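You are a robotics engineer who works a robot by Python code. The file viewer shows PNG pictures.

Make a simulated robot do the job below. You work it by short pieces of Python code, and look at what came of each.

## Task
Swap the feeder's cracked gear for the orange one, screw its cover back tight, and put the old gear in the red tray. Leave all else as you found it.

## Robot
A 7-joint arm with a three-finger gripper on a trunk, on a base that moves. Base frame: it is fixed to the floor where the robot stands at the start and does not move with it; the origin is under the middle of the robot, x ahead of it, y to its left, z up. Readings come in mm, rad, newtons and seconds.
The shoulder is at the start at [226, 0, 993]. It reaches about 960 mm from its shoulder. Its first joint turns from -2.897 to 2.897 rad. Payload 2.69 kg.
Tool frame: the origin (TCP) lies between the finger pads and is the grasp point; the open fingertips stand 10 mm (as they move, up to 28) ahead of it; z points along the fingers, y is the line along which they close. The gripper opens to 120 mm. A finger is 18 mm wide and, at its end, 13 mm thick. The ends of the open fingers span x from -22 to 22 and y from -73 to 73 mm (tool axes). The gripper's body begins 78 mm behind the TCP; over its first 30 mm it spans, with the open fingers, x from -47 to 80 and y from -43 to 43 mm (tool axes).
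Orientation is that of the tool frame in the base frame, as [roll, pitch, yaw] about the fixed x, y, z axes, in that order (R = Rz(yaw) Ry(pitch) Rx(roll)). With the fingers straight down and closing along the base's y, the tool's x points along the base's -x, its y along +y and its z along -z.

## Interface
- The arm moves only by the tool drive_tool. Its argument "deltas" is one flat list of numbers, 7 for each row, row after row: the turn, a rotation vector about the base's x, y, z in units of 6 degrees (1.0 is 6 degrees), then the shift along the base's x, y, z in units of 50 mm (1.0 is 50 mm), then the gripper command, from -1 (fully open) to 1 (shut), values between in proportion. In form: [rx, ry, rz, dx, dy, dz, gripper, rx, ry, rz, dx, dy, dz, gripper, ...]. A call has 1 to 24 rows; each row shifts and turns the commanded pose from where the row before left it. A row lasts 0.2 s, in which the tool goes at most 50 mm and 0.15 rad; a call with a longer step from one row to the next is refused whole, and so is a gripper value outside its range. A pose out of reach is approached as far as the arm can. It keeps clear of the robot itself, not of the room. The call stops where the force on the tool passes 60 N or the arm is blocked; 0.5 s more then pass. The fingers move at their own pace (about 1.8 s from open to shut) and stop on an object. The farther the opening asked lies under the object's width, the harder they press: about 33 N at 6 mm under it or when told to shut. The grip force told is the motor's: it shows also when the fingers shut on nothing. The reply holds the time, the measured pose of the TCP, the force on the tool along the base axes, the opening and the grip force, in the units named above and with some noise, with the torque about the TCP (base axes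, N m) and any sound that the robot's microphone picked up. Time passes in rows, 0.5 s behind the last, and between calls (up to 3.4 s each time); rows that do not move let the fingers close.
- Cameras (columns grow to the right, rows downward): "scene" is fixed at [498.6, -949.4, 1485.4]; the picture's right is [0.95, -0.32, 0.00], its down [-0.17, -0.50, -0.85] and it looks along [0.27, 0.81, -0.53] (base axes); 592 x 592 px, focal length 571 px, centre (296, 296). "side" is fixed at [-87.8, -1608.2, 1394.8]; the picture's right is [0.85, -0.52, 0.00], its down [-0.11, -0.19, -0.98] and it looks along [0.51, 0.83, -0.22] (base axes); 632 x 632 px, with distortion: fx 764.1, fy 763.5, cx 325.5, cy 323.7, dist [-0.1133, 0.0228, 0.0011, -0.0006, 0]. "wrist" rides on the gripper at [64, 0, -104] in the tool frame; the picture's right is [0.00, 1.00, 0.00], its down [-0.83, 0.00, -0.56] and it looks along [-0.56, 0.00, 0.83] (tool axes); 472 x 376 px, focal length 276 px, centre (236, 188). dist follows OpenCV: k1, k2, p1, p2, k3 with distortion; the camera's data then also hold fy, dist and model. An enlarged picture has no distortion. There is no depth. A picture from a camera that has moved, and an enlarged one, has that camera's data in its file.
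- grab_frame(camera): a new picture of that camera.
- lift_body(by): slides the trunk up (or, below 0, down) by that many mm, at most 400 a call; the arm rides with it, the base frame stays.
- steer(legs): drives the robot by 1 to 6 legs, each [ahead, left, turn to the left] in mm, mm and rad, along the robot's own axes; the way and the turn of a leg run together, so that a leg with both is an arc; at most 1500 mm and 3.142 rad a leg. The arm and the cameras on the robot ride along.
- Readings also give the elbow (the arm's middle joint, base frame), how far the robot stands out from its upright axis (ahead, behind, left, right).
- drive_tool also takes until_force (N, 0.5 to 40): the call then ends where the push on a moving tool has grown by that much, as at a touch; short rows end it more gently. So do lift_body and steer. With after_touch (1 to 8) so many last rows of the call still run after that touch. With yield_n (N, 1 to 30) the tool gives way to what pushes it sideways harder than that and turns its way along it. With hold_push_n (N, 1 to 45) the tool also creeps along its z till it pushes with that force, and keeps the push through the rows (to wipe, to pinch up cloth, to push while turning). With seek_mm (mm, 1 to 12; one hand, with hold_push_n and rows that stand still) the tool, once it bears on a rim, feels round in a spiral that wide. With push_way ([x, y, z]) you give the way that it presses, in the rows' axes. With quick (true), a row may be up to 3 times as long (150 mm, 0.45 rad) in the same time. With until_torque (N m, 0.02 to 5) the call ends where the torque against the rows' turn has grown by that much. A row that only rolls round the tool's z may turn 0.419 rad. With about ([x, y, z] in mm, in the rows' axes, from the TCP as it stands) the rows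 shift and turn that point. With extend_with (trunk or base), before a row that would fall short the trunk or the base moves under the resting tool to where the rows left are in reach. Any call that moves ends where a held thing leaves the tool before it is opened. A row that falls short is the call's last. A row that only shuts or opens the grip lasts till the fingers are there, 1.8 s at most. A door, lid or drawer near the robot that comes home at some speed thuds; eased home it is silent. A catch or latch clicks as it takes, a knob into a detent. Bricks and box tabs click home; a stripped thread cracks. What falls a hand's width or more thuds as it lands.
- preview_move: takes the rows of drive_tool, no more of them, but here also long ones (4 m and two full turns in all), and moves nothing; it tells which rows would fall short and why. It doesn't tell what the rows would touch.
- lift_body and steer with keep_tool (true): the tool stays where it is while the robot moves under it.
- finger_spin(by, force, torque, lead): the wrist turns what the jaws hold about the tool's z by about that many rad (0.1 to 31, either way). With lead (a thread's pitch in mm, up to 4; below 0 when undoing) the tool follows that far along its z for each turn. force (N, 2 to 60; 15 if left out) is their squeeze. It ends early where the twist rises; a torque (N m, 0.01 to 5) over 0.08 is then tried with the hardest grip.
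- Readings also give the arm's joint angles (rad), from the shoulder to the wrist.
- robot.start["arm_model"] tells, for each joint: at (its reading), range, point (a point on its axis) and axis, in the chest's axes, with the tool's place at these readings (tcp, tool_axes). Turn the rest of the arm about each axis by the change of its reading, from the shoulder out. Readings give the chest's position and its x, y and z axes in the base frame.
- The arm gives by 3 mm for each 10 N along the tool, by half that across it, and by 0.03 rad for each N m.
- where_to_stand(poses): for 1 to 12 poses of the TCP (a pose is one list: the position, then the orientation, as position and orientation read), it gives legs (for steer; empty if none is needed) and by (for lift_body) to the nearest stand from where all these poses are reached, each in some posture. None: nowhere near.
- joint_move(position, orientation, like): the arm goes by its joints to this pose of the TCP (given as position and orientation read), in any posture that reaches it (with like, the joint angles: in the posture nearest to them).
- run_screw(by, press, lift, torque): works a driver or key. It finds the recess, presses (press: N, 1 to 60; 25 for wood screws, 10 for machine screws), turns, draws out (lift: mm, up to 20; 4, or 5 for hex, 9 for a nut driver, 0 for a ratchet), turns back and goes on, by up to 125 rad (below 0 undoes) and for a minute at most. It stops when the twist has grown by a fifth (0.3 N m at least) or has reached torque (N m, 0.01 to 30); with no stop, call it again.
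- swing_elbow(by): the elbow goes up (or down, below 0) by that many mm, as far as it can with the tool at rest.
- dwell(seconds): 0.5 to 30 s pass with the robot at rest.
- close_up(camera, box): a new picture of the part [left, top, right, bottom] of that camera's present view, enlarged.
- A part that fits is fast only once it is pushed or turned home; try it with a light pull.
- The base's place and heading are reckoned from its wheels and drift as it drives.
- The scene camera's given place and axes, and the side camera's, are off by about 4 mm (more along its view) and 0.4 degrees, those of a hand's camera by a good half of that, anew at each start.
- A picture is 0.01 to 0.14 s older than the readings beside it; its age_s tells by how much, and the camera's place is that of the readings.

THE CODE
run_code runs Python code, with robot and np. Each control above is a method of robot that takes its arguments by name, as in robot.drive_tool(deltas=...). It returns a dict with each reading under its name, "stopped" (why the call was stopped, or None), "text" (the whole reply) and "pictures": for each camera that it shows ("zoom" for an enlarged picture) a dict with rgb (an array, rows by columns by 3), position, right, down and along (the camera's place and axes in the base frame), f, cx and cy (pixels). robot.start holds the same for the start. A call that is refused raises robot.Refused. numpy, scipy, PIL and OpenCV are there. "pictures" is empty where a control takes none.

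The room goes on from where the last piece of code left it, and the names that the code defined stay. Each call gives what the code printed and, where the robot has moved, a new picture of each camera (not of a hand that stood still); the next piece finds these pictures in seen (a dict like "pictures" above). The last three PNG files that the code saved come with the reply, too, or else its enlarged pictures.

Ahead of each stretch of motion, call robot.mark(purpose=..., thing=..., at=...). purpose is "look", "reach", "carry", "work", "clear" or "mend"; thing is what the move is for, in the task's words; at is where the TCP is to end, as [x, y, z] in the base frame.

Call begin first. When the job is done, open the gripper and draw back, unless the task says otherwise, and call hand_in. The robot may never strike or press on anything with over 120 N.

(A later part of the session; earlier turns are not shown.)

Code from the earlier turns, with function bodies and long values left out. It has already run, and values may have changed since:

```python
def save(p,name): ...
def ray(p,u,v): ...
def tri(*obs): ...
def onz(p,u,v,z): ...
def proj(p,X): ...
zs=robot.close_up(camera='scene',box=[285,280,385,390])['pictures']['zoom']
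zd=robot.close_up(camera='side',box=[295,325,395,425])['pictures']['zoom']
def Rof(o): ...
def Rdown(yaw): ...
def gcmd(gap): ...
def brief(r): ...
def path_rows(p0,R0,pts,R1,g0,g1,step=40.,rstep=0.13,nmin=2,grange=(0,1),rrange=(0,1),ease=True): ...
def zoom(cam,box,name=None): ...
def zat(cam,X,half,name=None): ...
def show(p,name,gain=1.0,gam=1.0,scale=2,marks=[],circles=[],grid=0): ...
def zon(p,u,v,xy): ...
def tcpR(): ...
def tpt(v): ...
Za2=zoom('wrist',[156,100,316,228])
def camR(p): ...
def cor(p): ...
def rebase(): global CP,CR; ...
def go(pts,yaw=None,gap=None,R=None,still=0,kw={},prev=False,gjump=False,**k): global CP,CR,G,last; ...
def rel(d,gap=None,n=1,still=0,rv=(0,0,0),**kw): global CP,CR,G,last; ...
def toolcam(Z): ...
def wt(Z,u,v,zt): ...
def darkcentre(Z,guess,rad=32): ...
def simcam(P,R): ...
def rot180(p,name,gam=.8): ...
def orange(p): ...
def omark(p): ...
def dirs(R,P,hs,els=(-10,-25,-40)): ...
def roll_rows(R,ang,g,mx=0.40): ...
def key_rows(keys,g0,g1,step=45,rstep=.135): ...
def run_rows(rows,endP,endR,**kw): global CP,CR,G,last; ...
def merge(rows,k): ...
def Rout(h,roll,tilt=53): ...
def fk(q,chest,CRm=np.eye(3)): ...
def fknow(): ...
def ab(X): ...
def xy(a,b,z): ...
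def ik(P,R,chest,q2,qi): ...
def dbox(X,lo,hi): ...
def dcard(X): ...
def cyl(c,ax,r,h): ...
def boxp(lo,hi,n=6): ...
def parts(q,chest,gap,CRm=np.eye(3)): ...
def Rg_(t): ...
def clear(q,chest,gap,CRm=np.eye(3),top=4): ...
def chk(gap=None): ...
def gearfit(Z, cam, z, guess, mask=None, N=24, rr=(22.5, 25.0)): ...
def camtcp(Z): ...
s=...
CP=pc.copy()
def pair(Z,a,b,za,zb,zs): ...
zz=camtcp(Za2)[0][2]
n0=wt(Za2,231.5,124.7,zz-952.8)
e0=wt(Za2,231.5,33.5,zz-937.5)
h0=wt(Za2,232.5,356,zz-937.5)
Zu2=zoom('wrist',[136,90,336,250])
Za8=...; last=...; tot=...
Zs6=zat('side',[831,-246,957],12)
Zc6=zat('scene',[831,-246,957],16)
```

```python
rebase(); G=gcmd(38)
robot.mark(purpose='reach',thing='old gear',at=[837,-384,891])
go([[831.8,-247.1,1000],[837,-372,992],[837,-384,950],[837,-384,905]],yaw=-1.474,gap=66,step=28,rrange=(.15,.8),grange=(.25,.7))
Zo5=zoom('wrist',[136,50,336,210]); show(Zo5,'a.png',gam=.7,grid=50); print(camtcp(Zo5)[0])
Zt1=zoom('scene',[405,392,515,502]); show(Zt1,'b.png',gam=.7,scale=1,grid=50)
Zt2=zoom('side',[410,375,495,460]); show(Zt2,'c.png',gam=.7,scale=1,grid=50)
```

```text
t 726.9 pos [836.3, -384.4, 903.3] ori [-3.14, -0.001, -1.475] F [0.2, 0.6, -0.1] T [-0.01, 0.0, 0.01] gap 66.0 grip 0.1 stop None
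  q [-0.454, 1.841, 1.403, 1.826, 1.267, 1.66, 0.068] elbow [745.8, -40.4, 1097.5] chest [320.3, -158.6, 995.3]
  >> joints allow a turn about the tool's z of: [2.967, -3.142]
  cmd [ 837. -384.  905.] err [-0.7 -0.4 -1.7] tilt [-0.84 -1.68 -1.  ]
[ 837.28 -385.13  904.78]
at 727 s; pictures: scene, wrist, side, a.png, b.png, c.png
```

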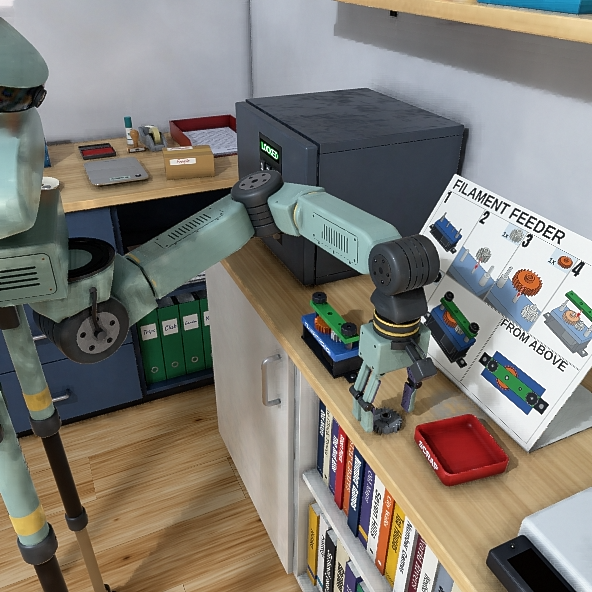

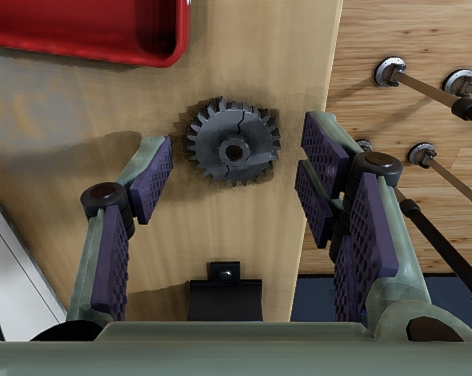

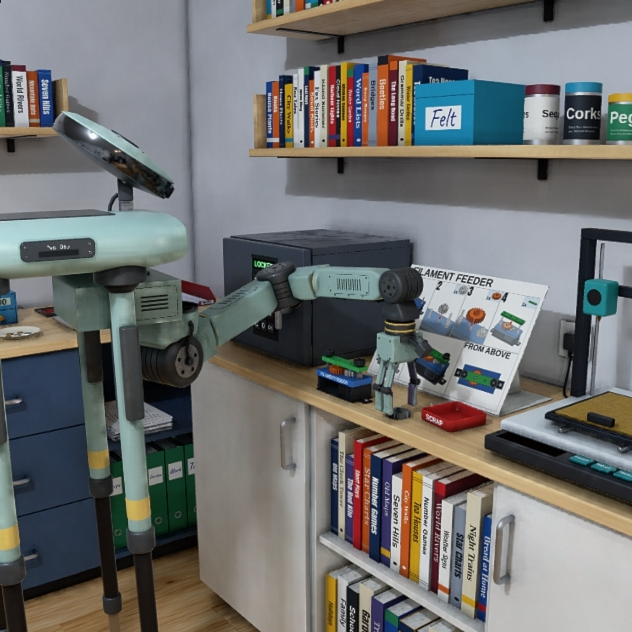

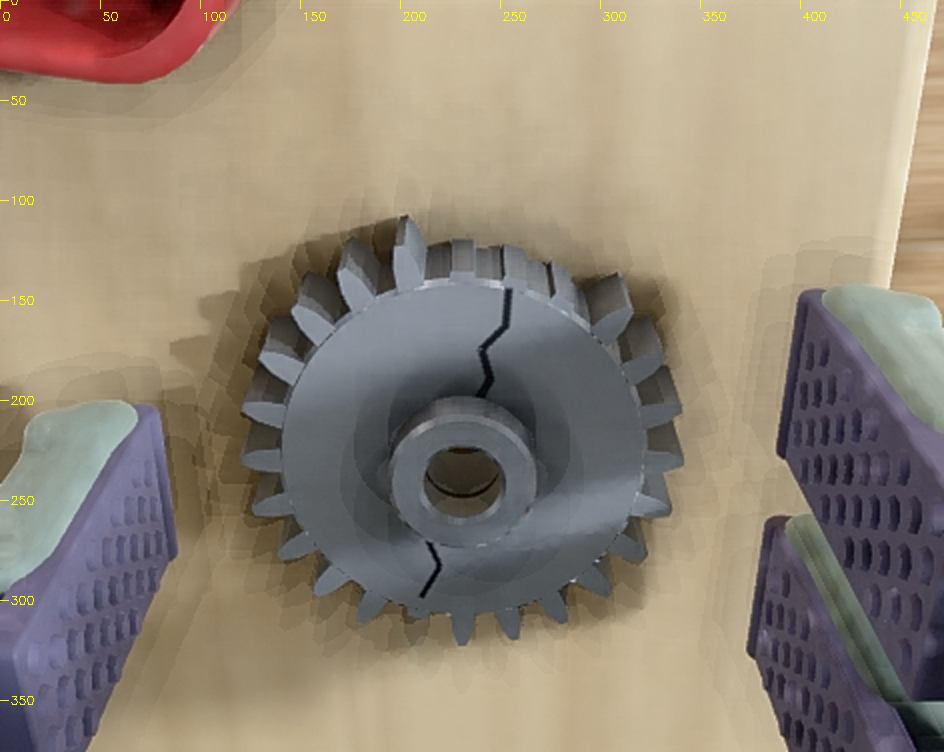

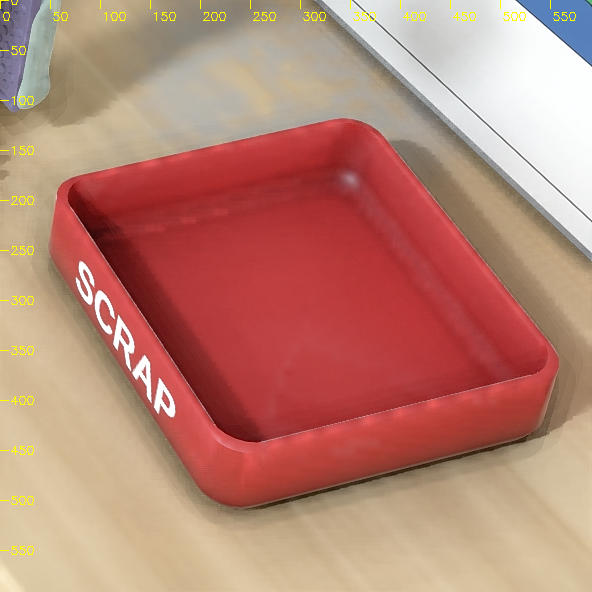

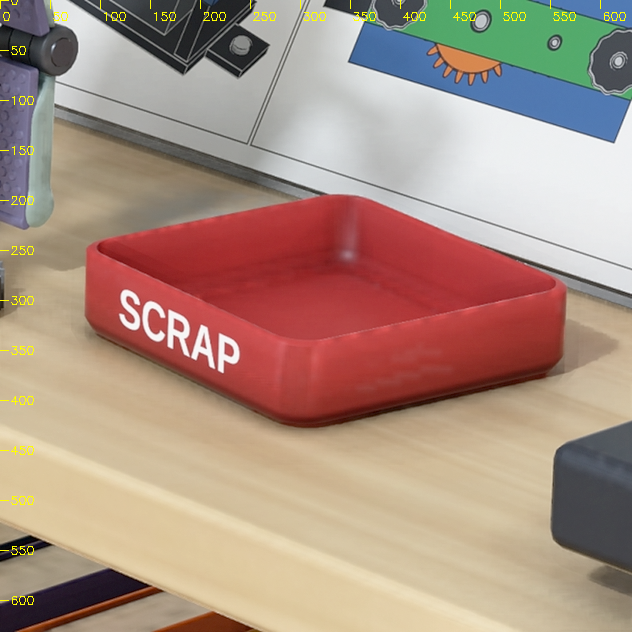

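```python
import inspect
print(CP, G)
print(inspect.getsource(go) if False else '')
w=robot.grab_frame(camera='wrist')['pictures']['wrist']
show(w,'w_now',scale=2)
s=robot.grab_frame(camera='scene')['pictures']['scene']
show(s,'s_now',scale=1.5)
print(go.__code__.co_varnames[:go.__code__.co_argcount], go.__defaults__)
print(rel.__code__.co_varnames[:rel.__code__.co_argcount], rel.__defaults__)
print(last['position'], last['orientation'], last.get('opening'))
```

```text
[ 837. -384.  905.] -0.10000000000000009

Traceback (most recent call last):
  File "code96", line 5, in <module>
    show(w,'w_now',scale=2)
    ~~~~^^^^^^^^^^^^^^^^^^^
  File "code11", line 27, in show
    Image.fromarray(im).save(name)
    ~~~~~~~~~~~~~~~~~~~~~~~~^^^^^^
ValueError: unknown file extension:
at 727 s; pictures: none, as the robot has not moved
```

```python
w=robot.grab_frame(camera='wrist')['pictures']['wrist']
show(w,'w_now.png',scale=2)
s=robot.grab_frame(camera='scene')['pictures']['scene']
show(s,'s_now.png',scale=1.5)
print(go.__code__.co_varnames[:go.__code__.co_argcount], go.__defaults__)
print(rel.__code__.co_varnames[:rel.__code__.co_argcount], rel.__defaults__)
print(last['text'])
```

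```text
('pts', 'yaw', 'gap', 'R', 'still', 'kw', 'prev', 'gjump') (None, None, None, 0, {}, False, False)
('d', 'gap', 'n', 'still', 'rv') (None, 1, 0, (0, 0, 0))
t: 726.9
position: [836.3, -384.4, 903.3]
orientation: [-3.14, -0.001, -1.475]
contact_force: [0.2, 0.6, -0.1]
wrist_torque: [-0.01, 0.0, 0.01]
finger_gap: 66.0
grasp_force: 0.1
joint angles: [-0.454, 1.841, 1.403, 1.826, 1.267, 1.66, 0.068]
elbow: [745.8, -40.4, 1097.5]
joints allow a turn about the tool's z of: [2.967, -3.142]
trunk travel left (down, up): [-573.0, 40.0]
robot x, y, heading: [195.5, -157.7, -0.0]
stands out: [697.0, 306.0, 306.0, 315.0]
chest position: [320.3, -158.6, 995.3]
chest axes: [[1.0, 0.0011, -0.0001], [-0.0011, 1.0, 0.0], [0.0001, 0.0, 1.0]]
at 727 s; pictures: w_now.png, s_now.png
```

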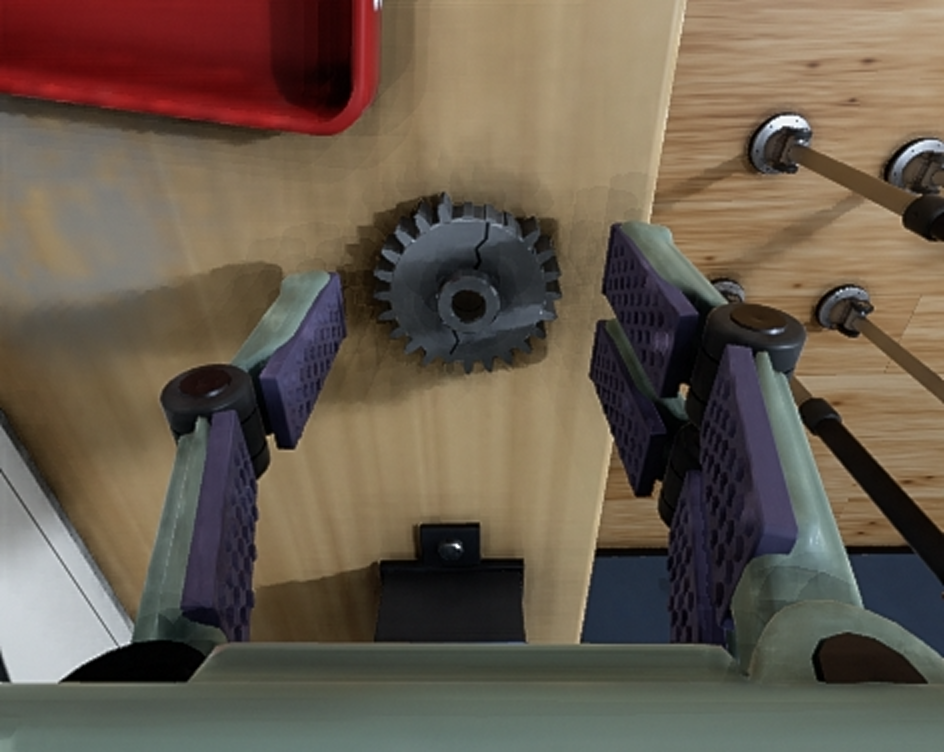

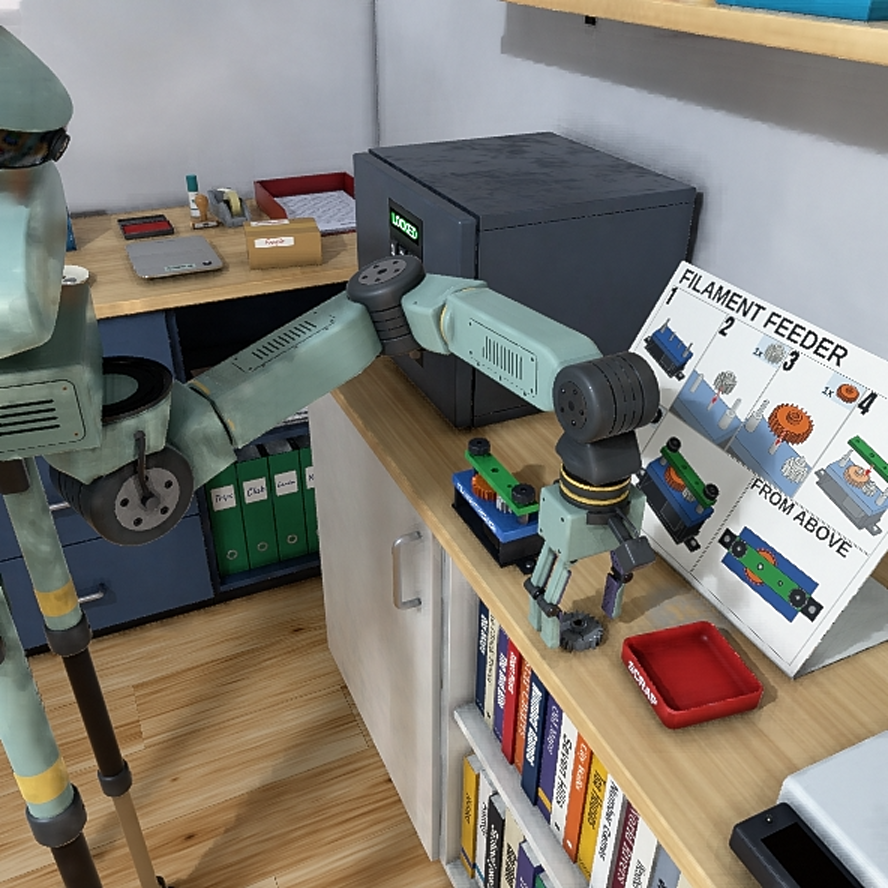

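```python
robot.mark(purpose='reach',thing='cracked gear',at=[838,-384,892])
r=rel([1,0,-12],n=2,until_force=4)
brief(last)
r=rel([0,0,0],gap=46,n=1,still=2)
brief(last)
Zg=zoom('wrist',[136,50,336,210]); show(Zg,'zg.png')
```

```text
t 727.8 pos [838.5, -383.8, 893.4] ori [3.141, -0.001, -1.475] F [1.1, -0.1, 0.1] T [-0.03, -0.03, 0.01] gap 66.0 grip 0.2 stop None
  q [-0.457, 1.827, 1.421, 1.834, 1.285, 1.646, 0.068] elbow [745.3, -37.4, 1091.5] chest [320.3, -158.5, 995.3]
  >> joints allow a turn about the tool's z of: [2.967, -3.142]
  cmd [ 838. -384.  893.] err [0.5 0.2 0.4]
t 727.8 pos [838.5, -383.8, 893.4] ori [3.141, -0.001, -1.475] F [1.1, -0.1, 0.1] T [-0.03, -0.03, 0.01] gap 66.0 grip 0.2 stop None
  q [-0.457, 1.827, 1.421, 1.834, 1.285, 1.646, 0.068] elbow [745.3, -37.4, 1091.5] chest [320.3, -158.5, 995.3]
  >> joints allow a turn about the tool's z of: [2.967, -3.142]
t 729.1 pos [838.9, -384.0, 893.4] ori [3.141, -0.001, -1.475] F [-0.5, -0.8, 0.0] T [0.01, -0.01, -0.03] gap 50.3 grip 21.9 stop None
  q [-0.456, 1.827, 1.421, 1.833, 1.285, 1.646, 0.07] elbow [745.3, -37.4, 1091.5] chest [320.2, -158.6, 995.3]
  >> mean force: [-0.11, 0.03, 0.0]
  >> joints allow a turn about the tool's z of: [2.967, -3.142]
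  cmd [ 838. -384.  893.] err [0.9 0.  0.4]
t 729.1 pos [838.9, -384.0, 893.4] ori [3.141, -0.001, -1.475] F [-0.5, -0.8, 0.0] T [0.01, -0.01, -0.03] gap 50.3 grip 21.9 stop None
  q [-0.456, 1.827, 1.421, 1.833, 1.285, 1.646, 0.07] elbow [745.3, -37.4, 1091.5] chest [320.2, -158.6, 995.3]
  >> mean force: [-0.11, 0.03, 0.0]
  >> joints allow a turn about the tool's z of: [2.967, -3.142]
at 729 s; pictures: scene, wrist, side, zg.png
```

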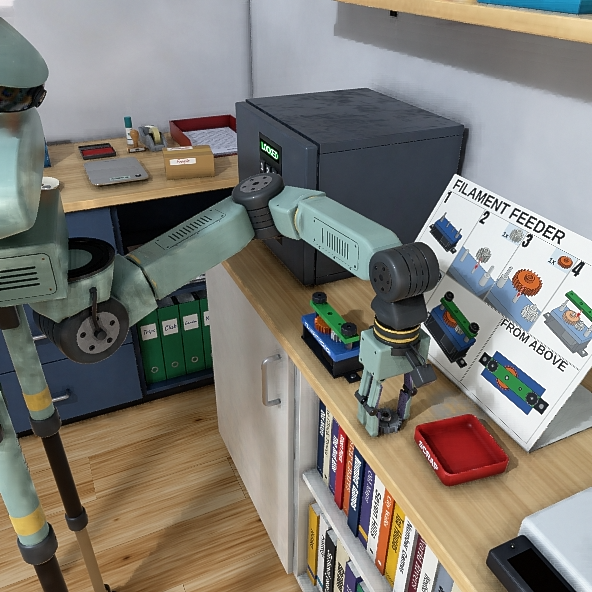

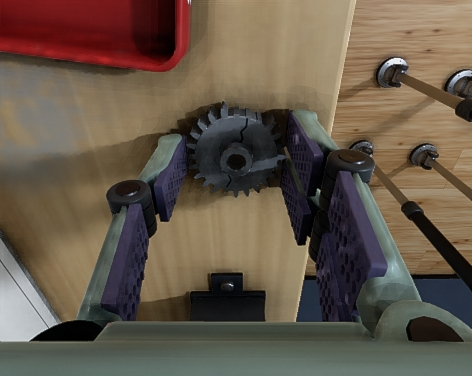

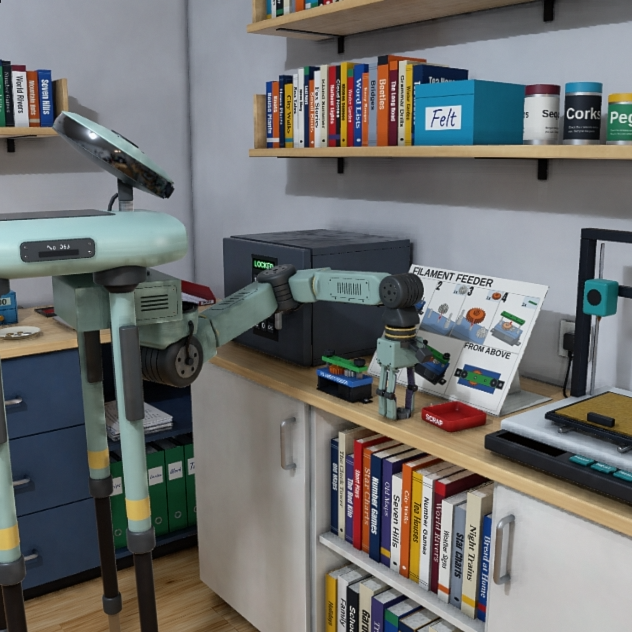

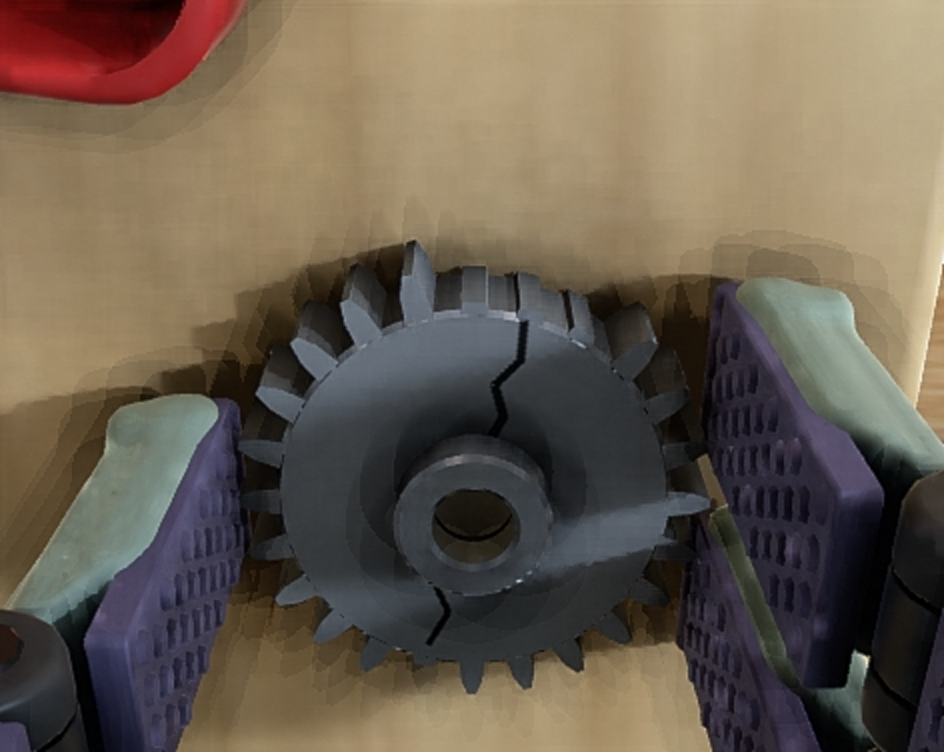

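```python
w=seen['wrist']
Zr=zoom('wrist',[0,0,220,100]); show(Zr,'zr.png',grid=True)
wc=cor(w)
for uv in [(0,53),(60,60),(120,66),(165,71),(186,50),(190,20),(191,0)]:
    print(uv, np.round(onz(wc,uv[0],uv[1],881),1), np.round(onz(wc,uv[0],uv[1],883),1))
```

```text
(0, 53) [ 935.6 -424.6  881. ] [ 934.1 -425.1  883. ]
(60, 60) [ 912.8 -424.4  881. ] [ 911.6 -424.8  883. ]
(120, 66) [ 889.3 -424.5  881. ] [ 888.6 -424.9  883. ]
(165, 71) [ 871.4 -424.4  881. ] [ 871.  -424.8  883. ]
(186, 50) [ 862.9 -433.   881. ] [ 862.6 -433.3  883. ]
(190, 20) [ 861.4 -443.2  881. ] [ 861.2 -443.3  883. ]
(191, 0) [ 861.1 -449.4  881. ] [ 860.9 -449.4  883. ]
at 729 s; pictures: zr.png
```

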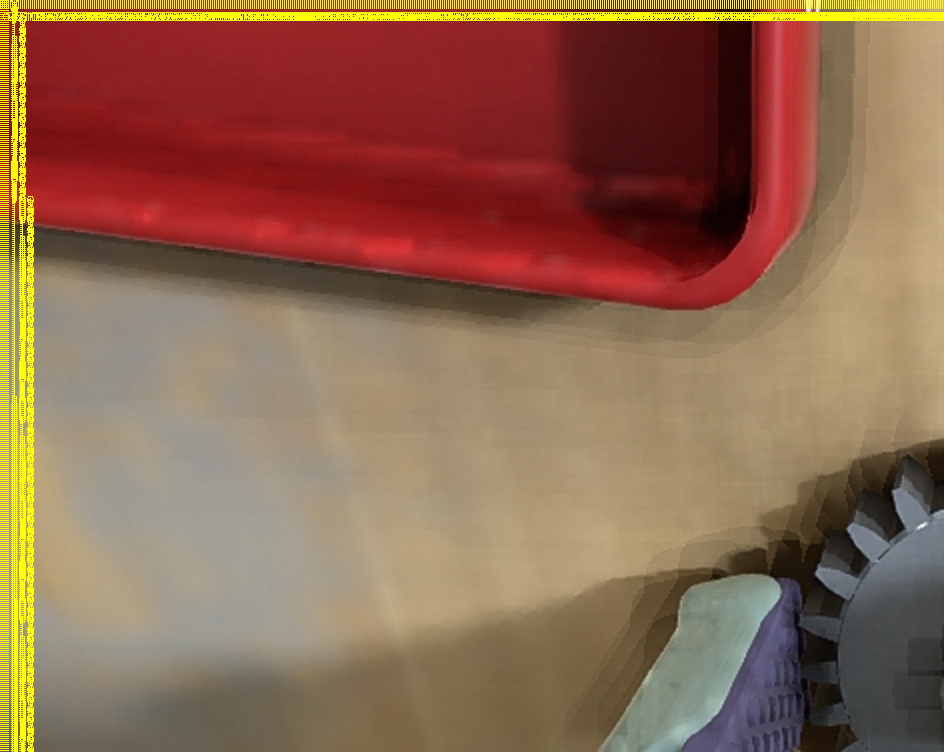

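```python
pts=[[839,-385,925],[856,-408,945],[890,-451,945],[910,-473,930]]
p=go(pts,yaw=-1.571,prev=True)
print(p['text'] if isinstance(p,dict) else p)
```

```text
5 every row is in reach
None
at 729 s; pictures: scene, wrist, side
```

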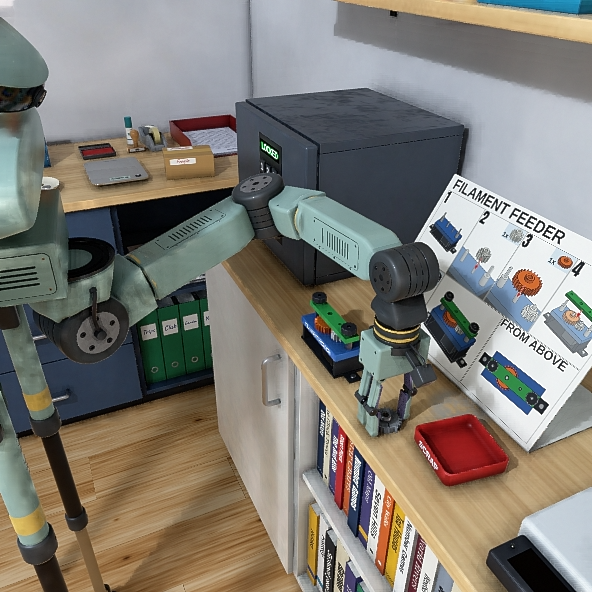

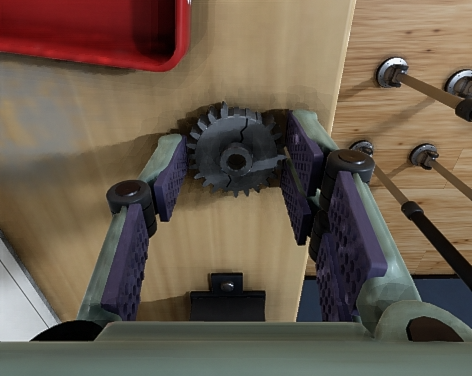

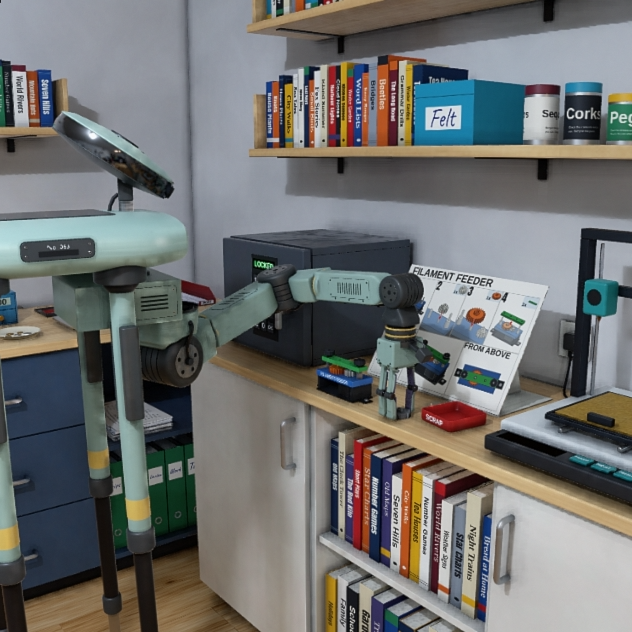

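```python
robot.mark(purpose='carry',thing='old gear',at=[910,-473,896])
go(pts,yaw=-1.571,still=1)
Zt=zoom('wrist',[86,0,386,239]); show(Zt,'zt.png')
```

```text
t 730.8 pos [909.9, -474.5, 928.9] ori [3.14, -0.001, -1.569] F [0.6, 0.5, -1.2] T [0.05, 0.04, -0.02] gap 50.3 grip 21.0 stop None
  q [-0.129, 1.859, 1.477, 1.344, 1.307, 1.723, 0.323] elbow [766.1, -150.4, 1099.7] chest [320.2, -158.5, 995.3]
  >> joints allow a turn about the tool's z of: [2.618, -3.316]
  cmd [ 910. -473.  930.] err [-0.1 -1.5 -1.1] tilt [-1.    1.59  2.  ]
at 731 s; pictures: scene, wrist, side, zt.png
```

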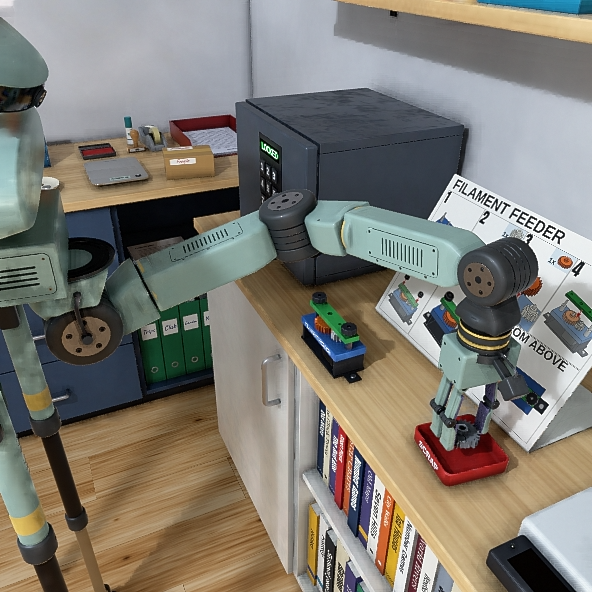

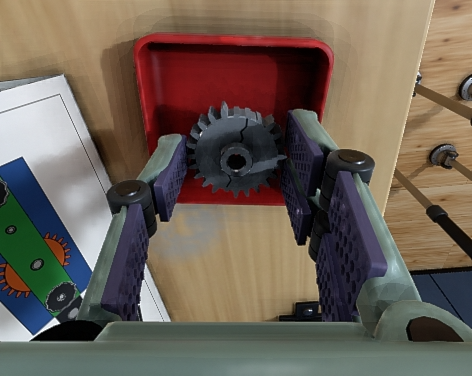

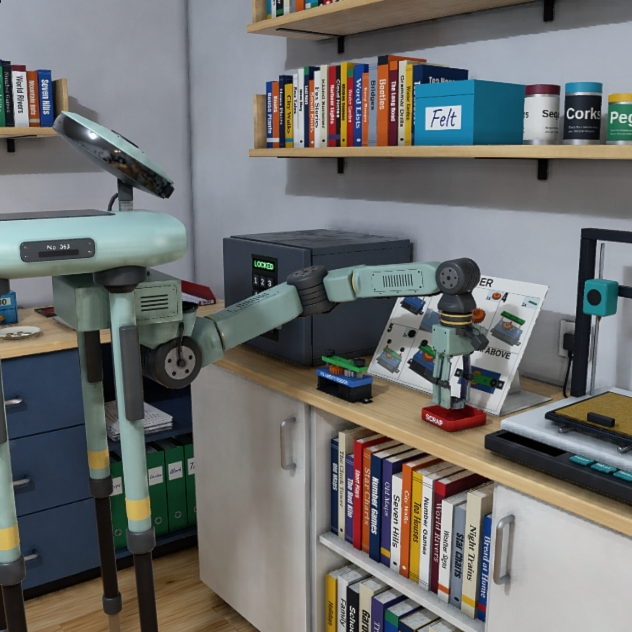

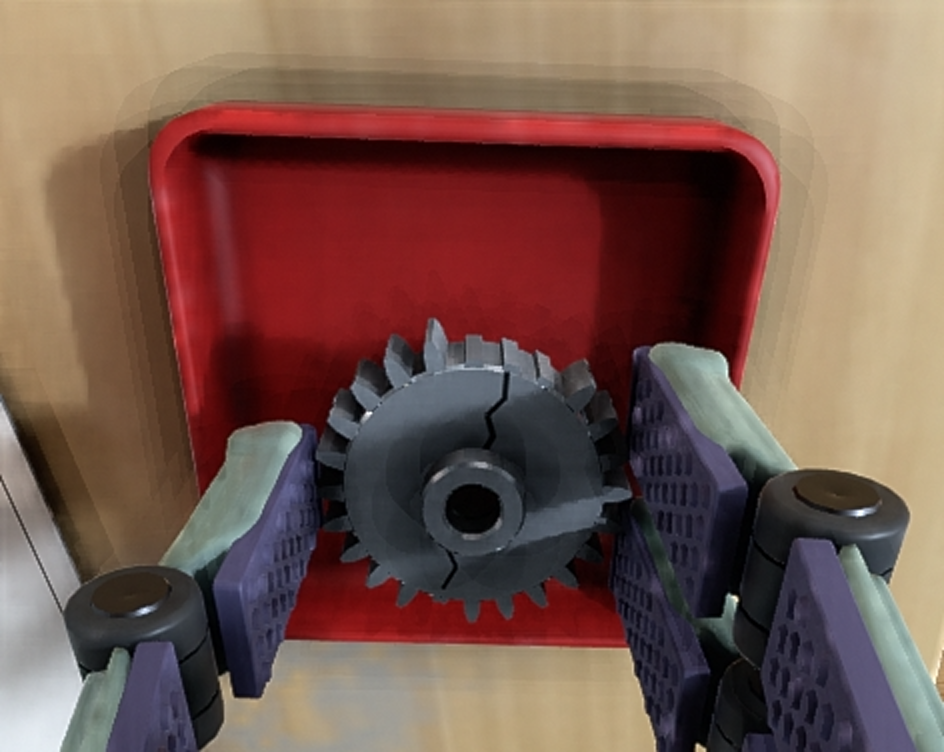

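```python
Zc=cor(Zt)
for nm,uv in [('Lout',(152,200)),('Lout',(195,480)),('Lin',(166,200)),('Rout',(779,200)),('Rout',(746,370)),('Rin',(765,200)),('far in',(260,135)),('far in',(700,150)),('near out',(300,640)),('near out',(610,646))]:
    print(nm,np.round(onz(Zc,uv[0],uv[1],882),1))
```

```text
Lout [ 940.7 -481.2  882. ]
Lout [ 932.9 -307.7  882. ]
Lin [ 935.5 -481.3  882. ]
Rout [ 708.6 -482.5  882. ]
Rout [ 664.7 -397.3  882. ]
Rin [ 713.8 -482.5  882. ]
far in [ 901.6 -504.6  882. ]
far in [ 748.8 -500.4  882. ]
near out [849.7 -66.5 882. ]
near out [563.3 -53.3 882. ]
at 731 s; pictures: none, as the robot has not moved
```

```python
print(Zt['rgb'].shape)
for nm,uv in [('Lout',(152,200)),('Lout',(195,480)),('Lin',(166,200)),('Rout',(779,200)),('Rout',(746,370)),('Rin',(765,200)),('far in',(260,135)),('far in',(700,150)),('near out',(300,640)),('near out',(610,646))]:
    print(nm,np.round(onz(Zc,uv[0]/2,uv[1]/2,882),1))
```

```text
(376, 472, 3)
Lout [ 962.  -515.3  882. ]
Lout [ 963.6 -464.7  882. ]
Lin [ 959.7 -515.3  882. ]
Rout [ 859.8 -515.9  882. ]
Rout [ 860.  -487.4  882. ]
Rin [ 862.  -515.8  882. ]
far in [ 943.1 -524.8  882. ]
far in [ 873.7 -523.1  882. ]
near out [ 947.2 -425.8  882. ]
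near out [ 878.8 -424.5  882. ]
at 731 s; pictures: none, as the robot has not moved
```

```python
robot.mark(purpose='carry',thing='old gear',at=[911,-475,896])
r=rel([1.3,-1.5,-24],n=2,until_force=3)
if not last['stopped']:
    r=rel([0,0,-14],n=5,until_force=2.5)
print(last['text'])
Zt3=zoom('wrist',[86,0,386,239]); show(Zt3,'zt3.png')
```

```text
t 732.1 pos [912.7, -473.1, 905.9] ori [3.14, -0.001, -1.567] F [-0.2, 0.4, 0.0] T [-0.02, 0.02, 0.01] gap 50.3 grip 21.0 stop None
  q [-0.134, 1.829, 1.499, 1.363, 1.33, 1.691, 0.318] elbow [770.2, -144.7, 1089.4] chest [320.3, -158.6, 995.3]
  >> joints allow a turn about the tool's z of: [2.618, -3.491]
  cmd [ 911.3 -474.5  906. ] err [ 1.4  1.4 -0.1]
t 733.6 pos [912.1, -475.0, 896.3] ori [3.14, -0.001, -1.567] F [-0.6, 0.6, 0.0] T [-0.02, -0.04, 0.01] gap 50.3 grip 21.1 stop stopped in row 5: the force on the tool changed by as much as was asked; the commanded pose now lies on the row's line, as far along as the tool got
  q [-0.136, 1.817, 1.508, 1.374, 1.337, 1.679, 0.312] elbow [772.3, -147.5, 1083.7] chest [320.2, -158.6, 995.2]
  >> joints allow a turn about the tool's z of: [2.618, -3.491]
  >> stopped in row 5: the force on the tool changed by as much as was asked; the commanded pose now lies on the row's line, as far along as the tool got
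  cmd [ 911.3 -474.5  896.3] err [ 0.8 -0.5  0. ]
t: 733.6
position: [912.1, -475.0, 896.3]
orientation: [3.14, -0.001, -1.567]
contact_force: [-0.6, 0.6, 0.0]
wrist_torque: [-0.02, -0.04, 0.01]
finger_gap: 50.3
grasp_force: 21.1
joint angles: [-0.136, 1.817, 1.508, 1.374, 1.337, 1.679, 0.312]
elbow: [772.3, -147.5, 1083.7]
joints allow a turn about the tool's z of: [2.618, -3.491]
trunk travel left (down, up): [-572.0, 41.0]
robot x, y, heading: [195.5, -157.7, -0.0]
stands out: [764.0, 306.0, 306.0, 404.0]
chest position: [320.2, -158.6, 995.2]
chest axes: [[1.0, 0.0011, 0.0001], [-0.0011, 1.0, 0.0], [-0.0001, 0.0, 1.0]]
stopped in row 5: the force on the tool changed by as much as was asked; the commanded pose now lies on the row's line, as far along as the tool got
at 734 s; pictures: scene, wrist, side, zt3.png
```

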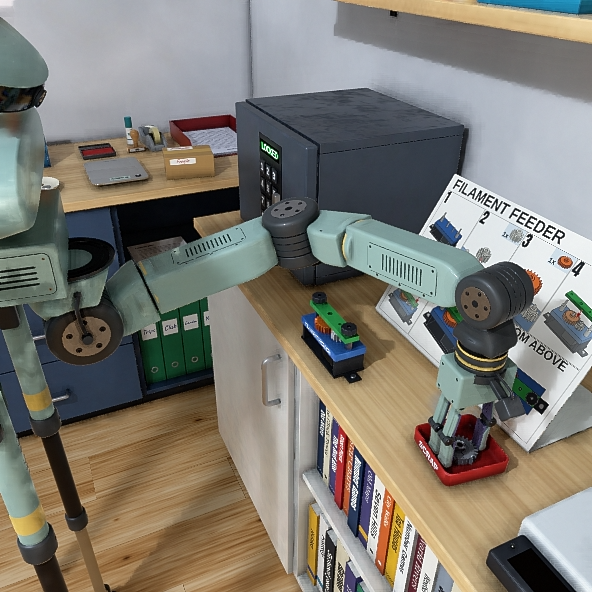

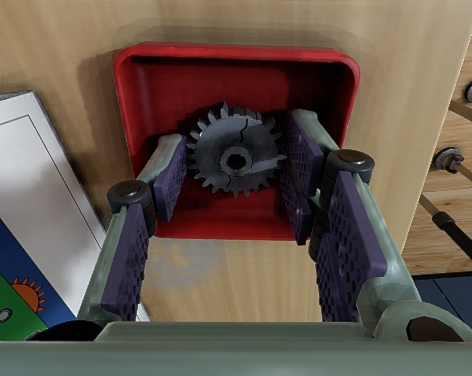

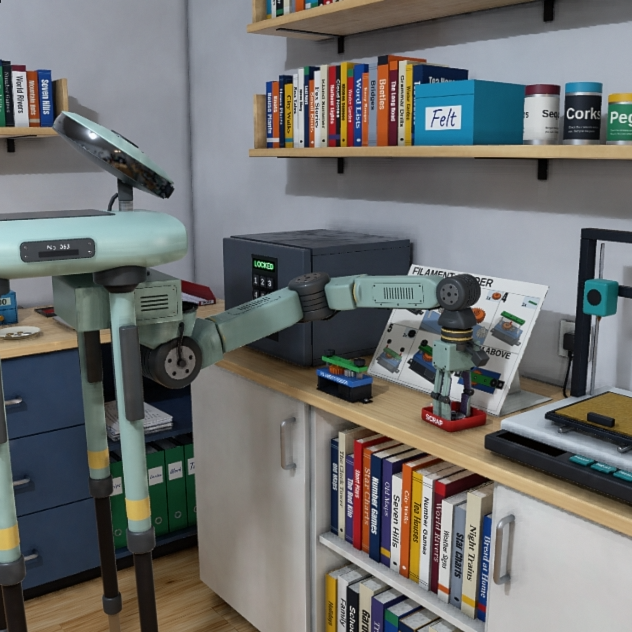

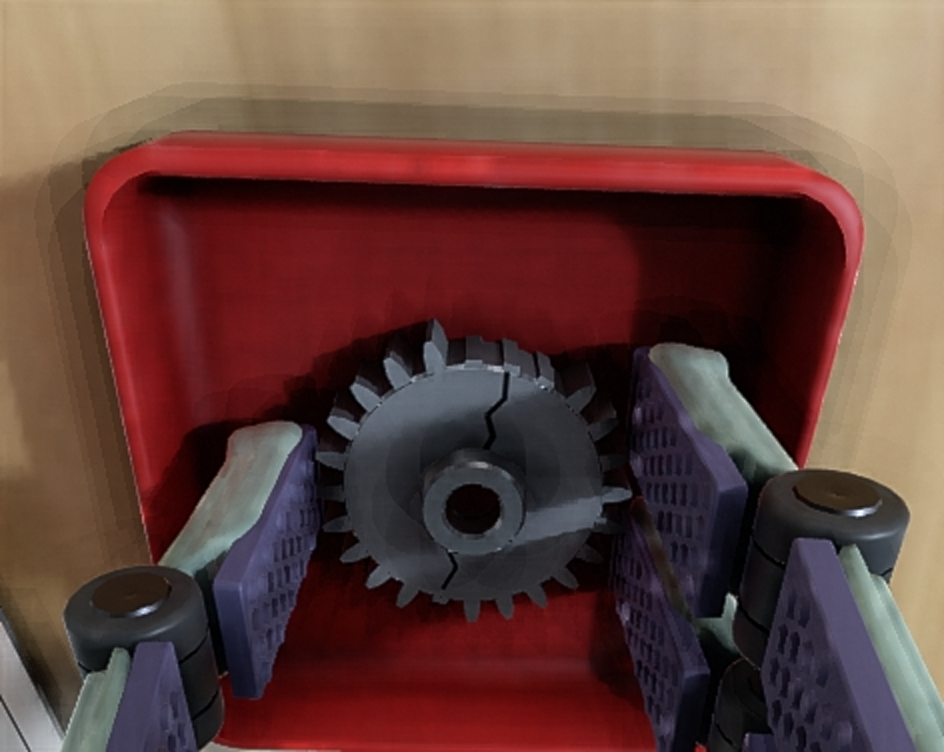

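```python
from PIL import Image
zd2=zoom('side',[295,325,395,425])
a=np.hstack([zd['rgb'],zd2['rgb']]); print(zd['rgb'].shape, zd2['rgb'].shape)
Image.fromarray(a.astype(np.uint8)).save('cmp_side.png')
print({k:(v if k!='rgb' else v.shape) for k,v in zs.items()})
zs2=zoom('scene',[285,280,385,390]); show(zs2,'zs2.png')
show(zs,'zs.png')
```

```text
(632, 632, 3) (632, 632, 3)
{'position': array([ 498.6, -949.4, 1485.4]), 'right': array([ 0.95, -0.32,  0.  ]), 'down': array([-0.17, -0.5 , -0.85]), 'along': array([ 0.27,  0.81, -0.53]), 'f': 3072.0, 'cx': 86.1, 'cy': 86.1, 'age_s': 0.042, 'rgb': (592, 592, 3)}
at 734 s; pictures: cmp_side.png, zs2.png, zs.png
```

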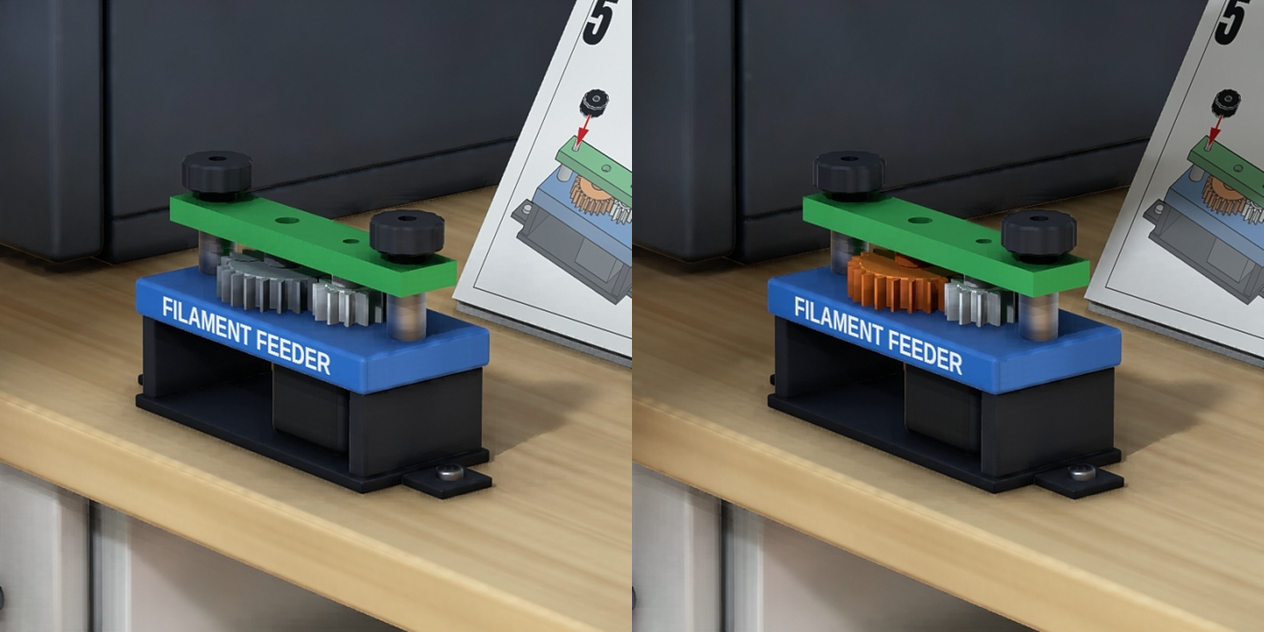

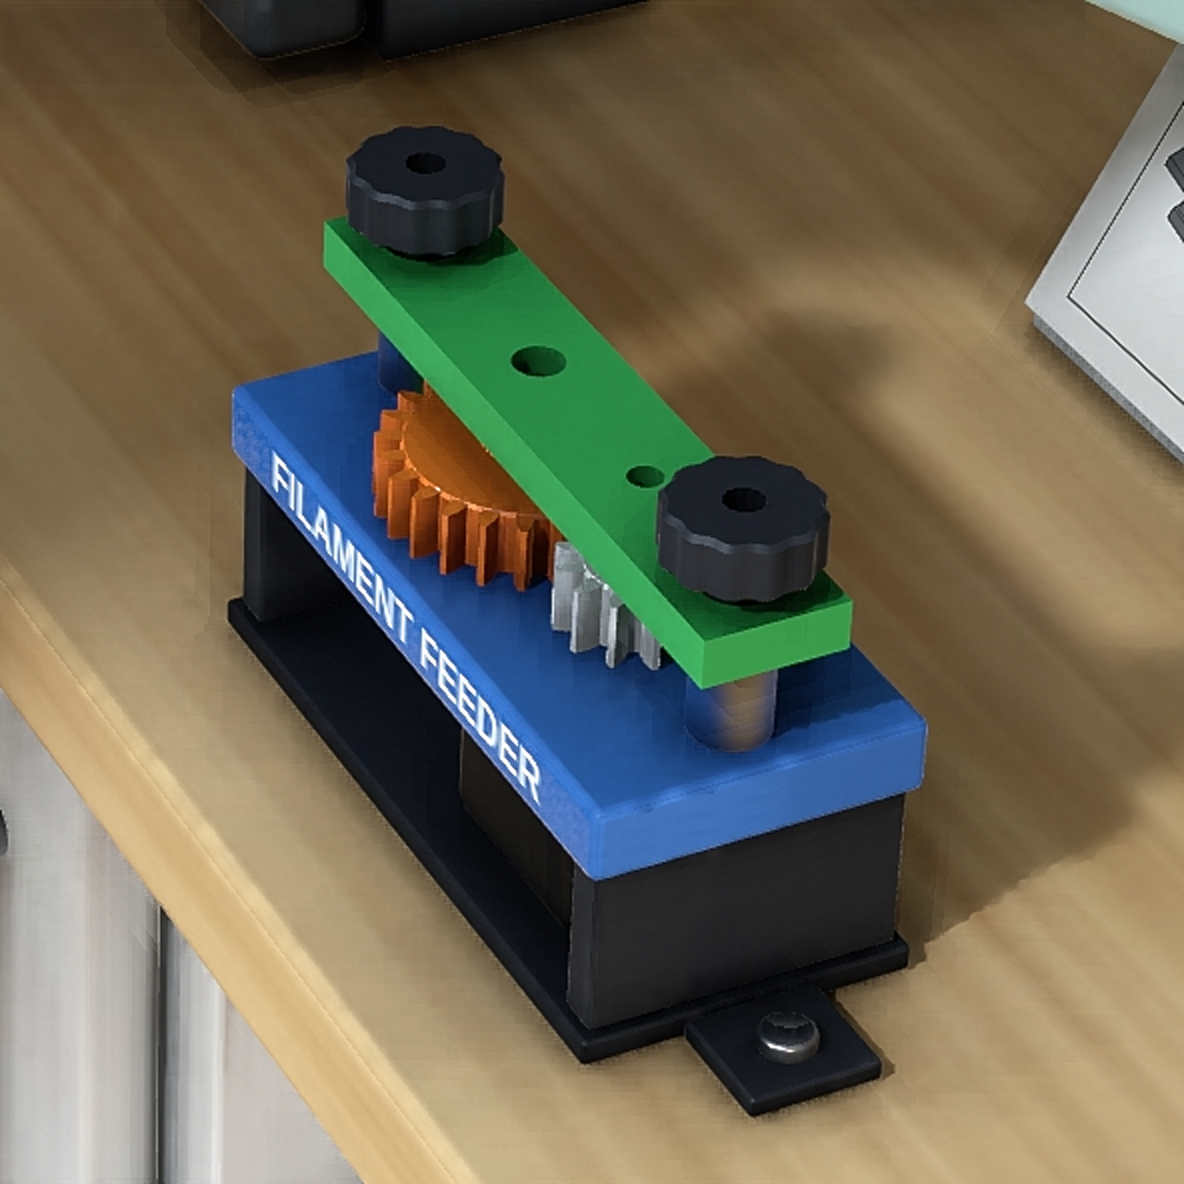

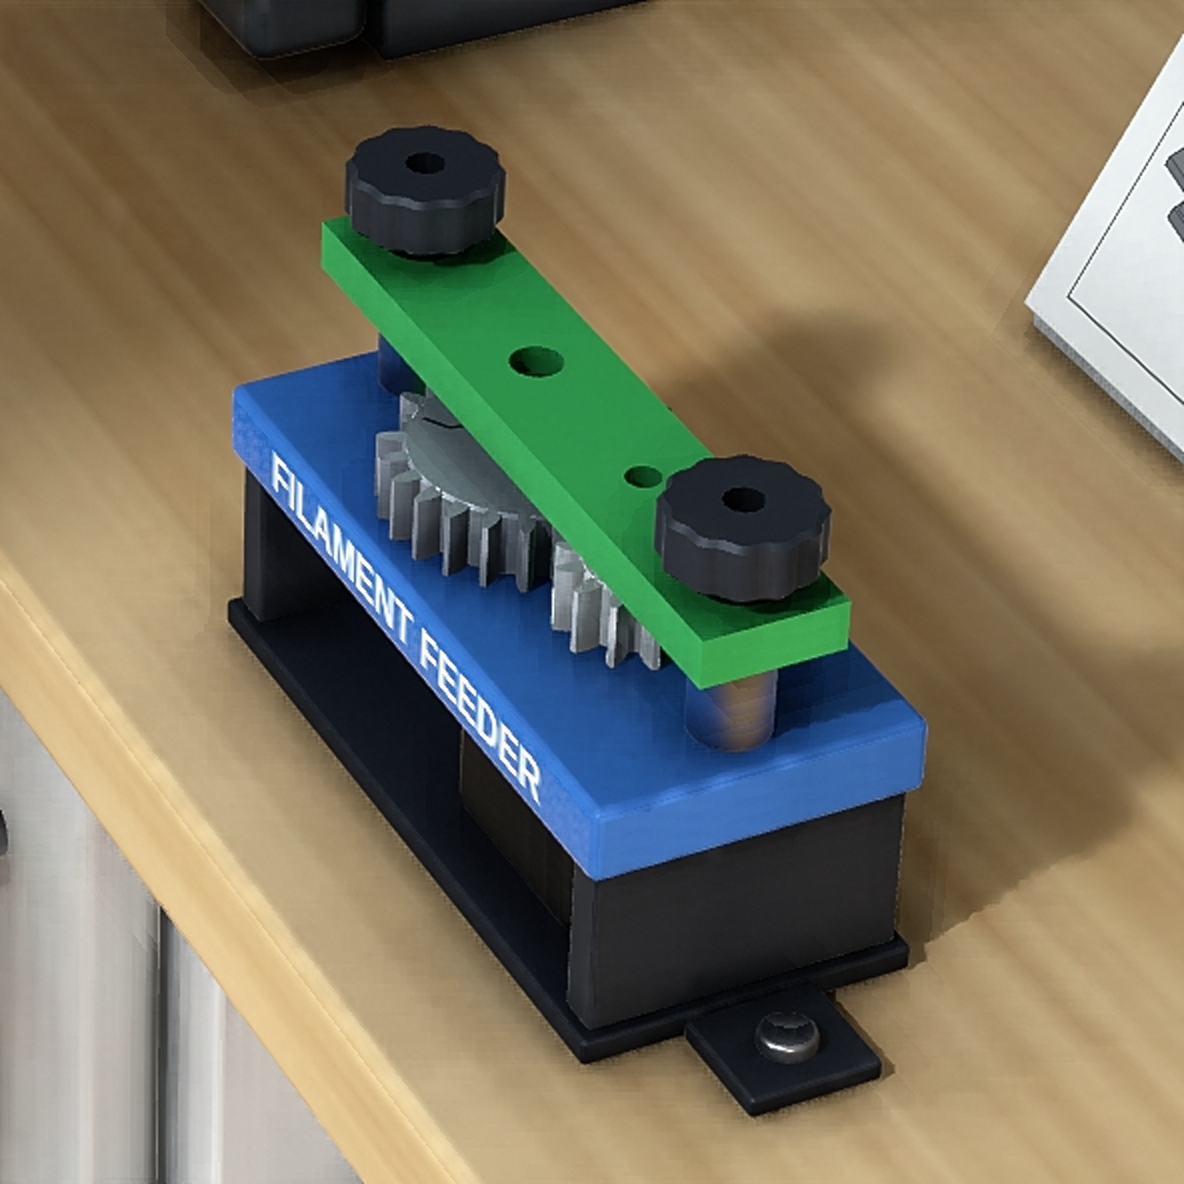

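```python
robot.mark(purpose='clear',thing='old gear',at=[810,-465,1030])
r=rel([0,0,0],gap=58,n=1)
rows=[]
def row(d,gap): rows.extend([0,0,0,d[0]/50,d[1]/50,d[2]/50,gcmd(gap)])
row([0,0,14],58); row([0,0,26],58); row([-6,0,34],62); row([-24,2,30],76); row([-34,3,18],92); row([-26,3,9],108); row([-11,1.5,3],120)
pv=robot.preview_move(deltas=rows); print(pv['text'])
if 'every row' in pv['text']:
    last=robot.drive_tool(deltas=rows); print(last['text'])
```

```text
t 734.2 pos [912.1, -475.0, 896.2] ori [3.14, -0.001, -1.567] F [0.0, 0.0, 0.5] T [0.04, 0.0, -0.03] gap 57.8 grip 0.0 stop None
  q [-0.136, 1.817, 1.508, 1.374, 1.337, 1.679, 0.312] elbow [772.3, -147.5, 1083.7] chest [320.2, -158.6, 995.3]
  >> mean force: [-0.18, 0.33, 0.28]
  >> joints allow a turn about the tool's z of: [2.618, -3.491]
  cmd [ 911.3 -474.5  896.3] err [ 0.8 -0.5 -0.1]
every row is in reach
t: 736.1
position: [809.9, -466.5, 1031.3]
orientation: [3.138, -0.004, -1.573]
contact_force: [-0.1, 0.2, -0.2]
wrist_torque: [0.0, 0.01, -0.01]
finger_gap: 120.0
grasp_force: 0.1
joint angles: [-0.201, 2.016, 1.3, 1.538, 1.114, 1.827, 0.112]
elbow: [740.7, -127.2, 1160.0]
joints allow a turn about the tool's z of: [2.967, -3.142]
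trunk travel left (down, up): [-572.0, 41.0]
robot x, y, heading: [195.6, -157.7, -0.0]
stands out: [698.0, 306.0, 306.0, 395.0]
chest position: [320.3, -158.7, 995.3]
chest axes: [[1.0, 0.0011, 0.0], [-0.0011, 1.0, 0.0001], [0.0, -0.0001, 1.0]]
at 736 s; pictures: scene, wrist, side
```

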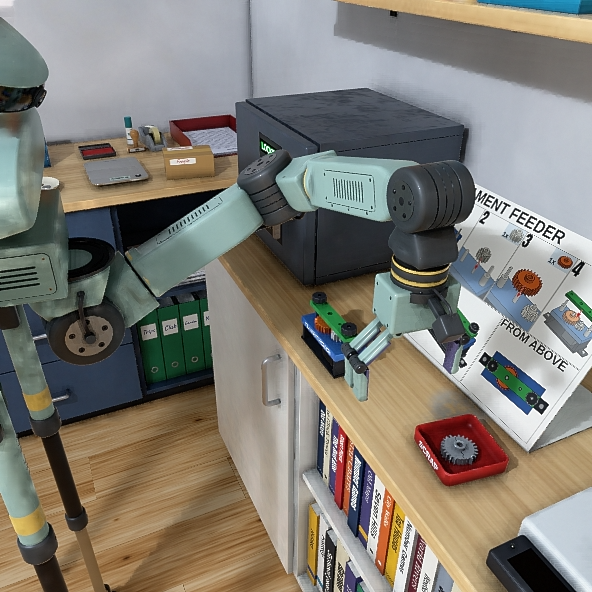

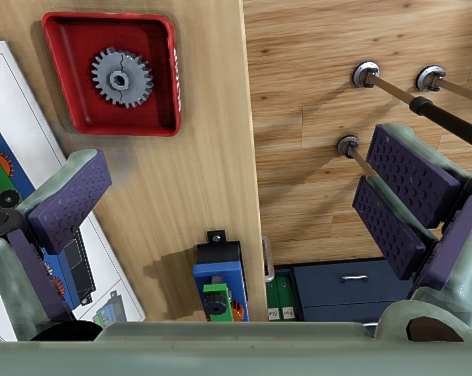

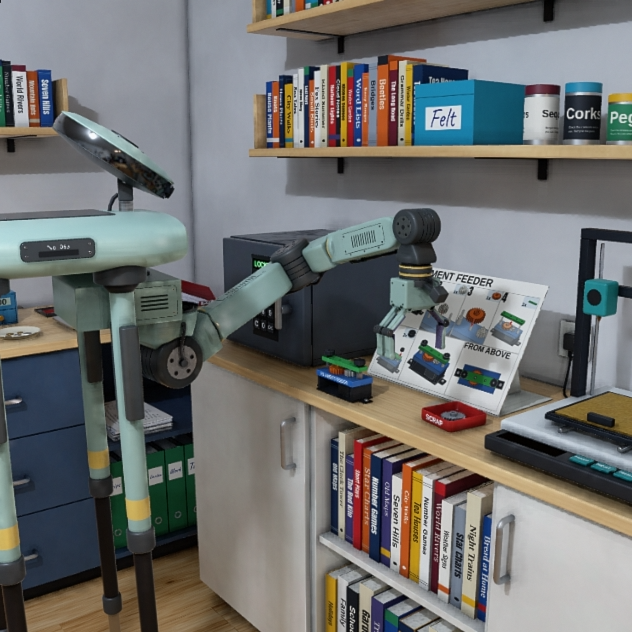

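```python
s=robot.grab_frame(camera='scene')['pictures']['scene']; d=robot.grab_frame(camera='side')['pictures']['side']
Image.fromarray(np.hstack([robot.start['pictures']['scene']['rgb'],s['rgb']]).astype(np.uint8)).save('cmp1.png')
Image.fromarray(np.hstack([robot.start['pictures']['side']['rgb'],d['rgb']]).astype(np.uint8)).save('cmp2.png')
```

```text
at 736 s; pictures: cmp1.png, cmp2.png
```

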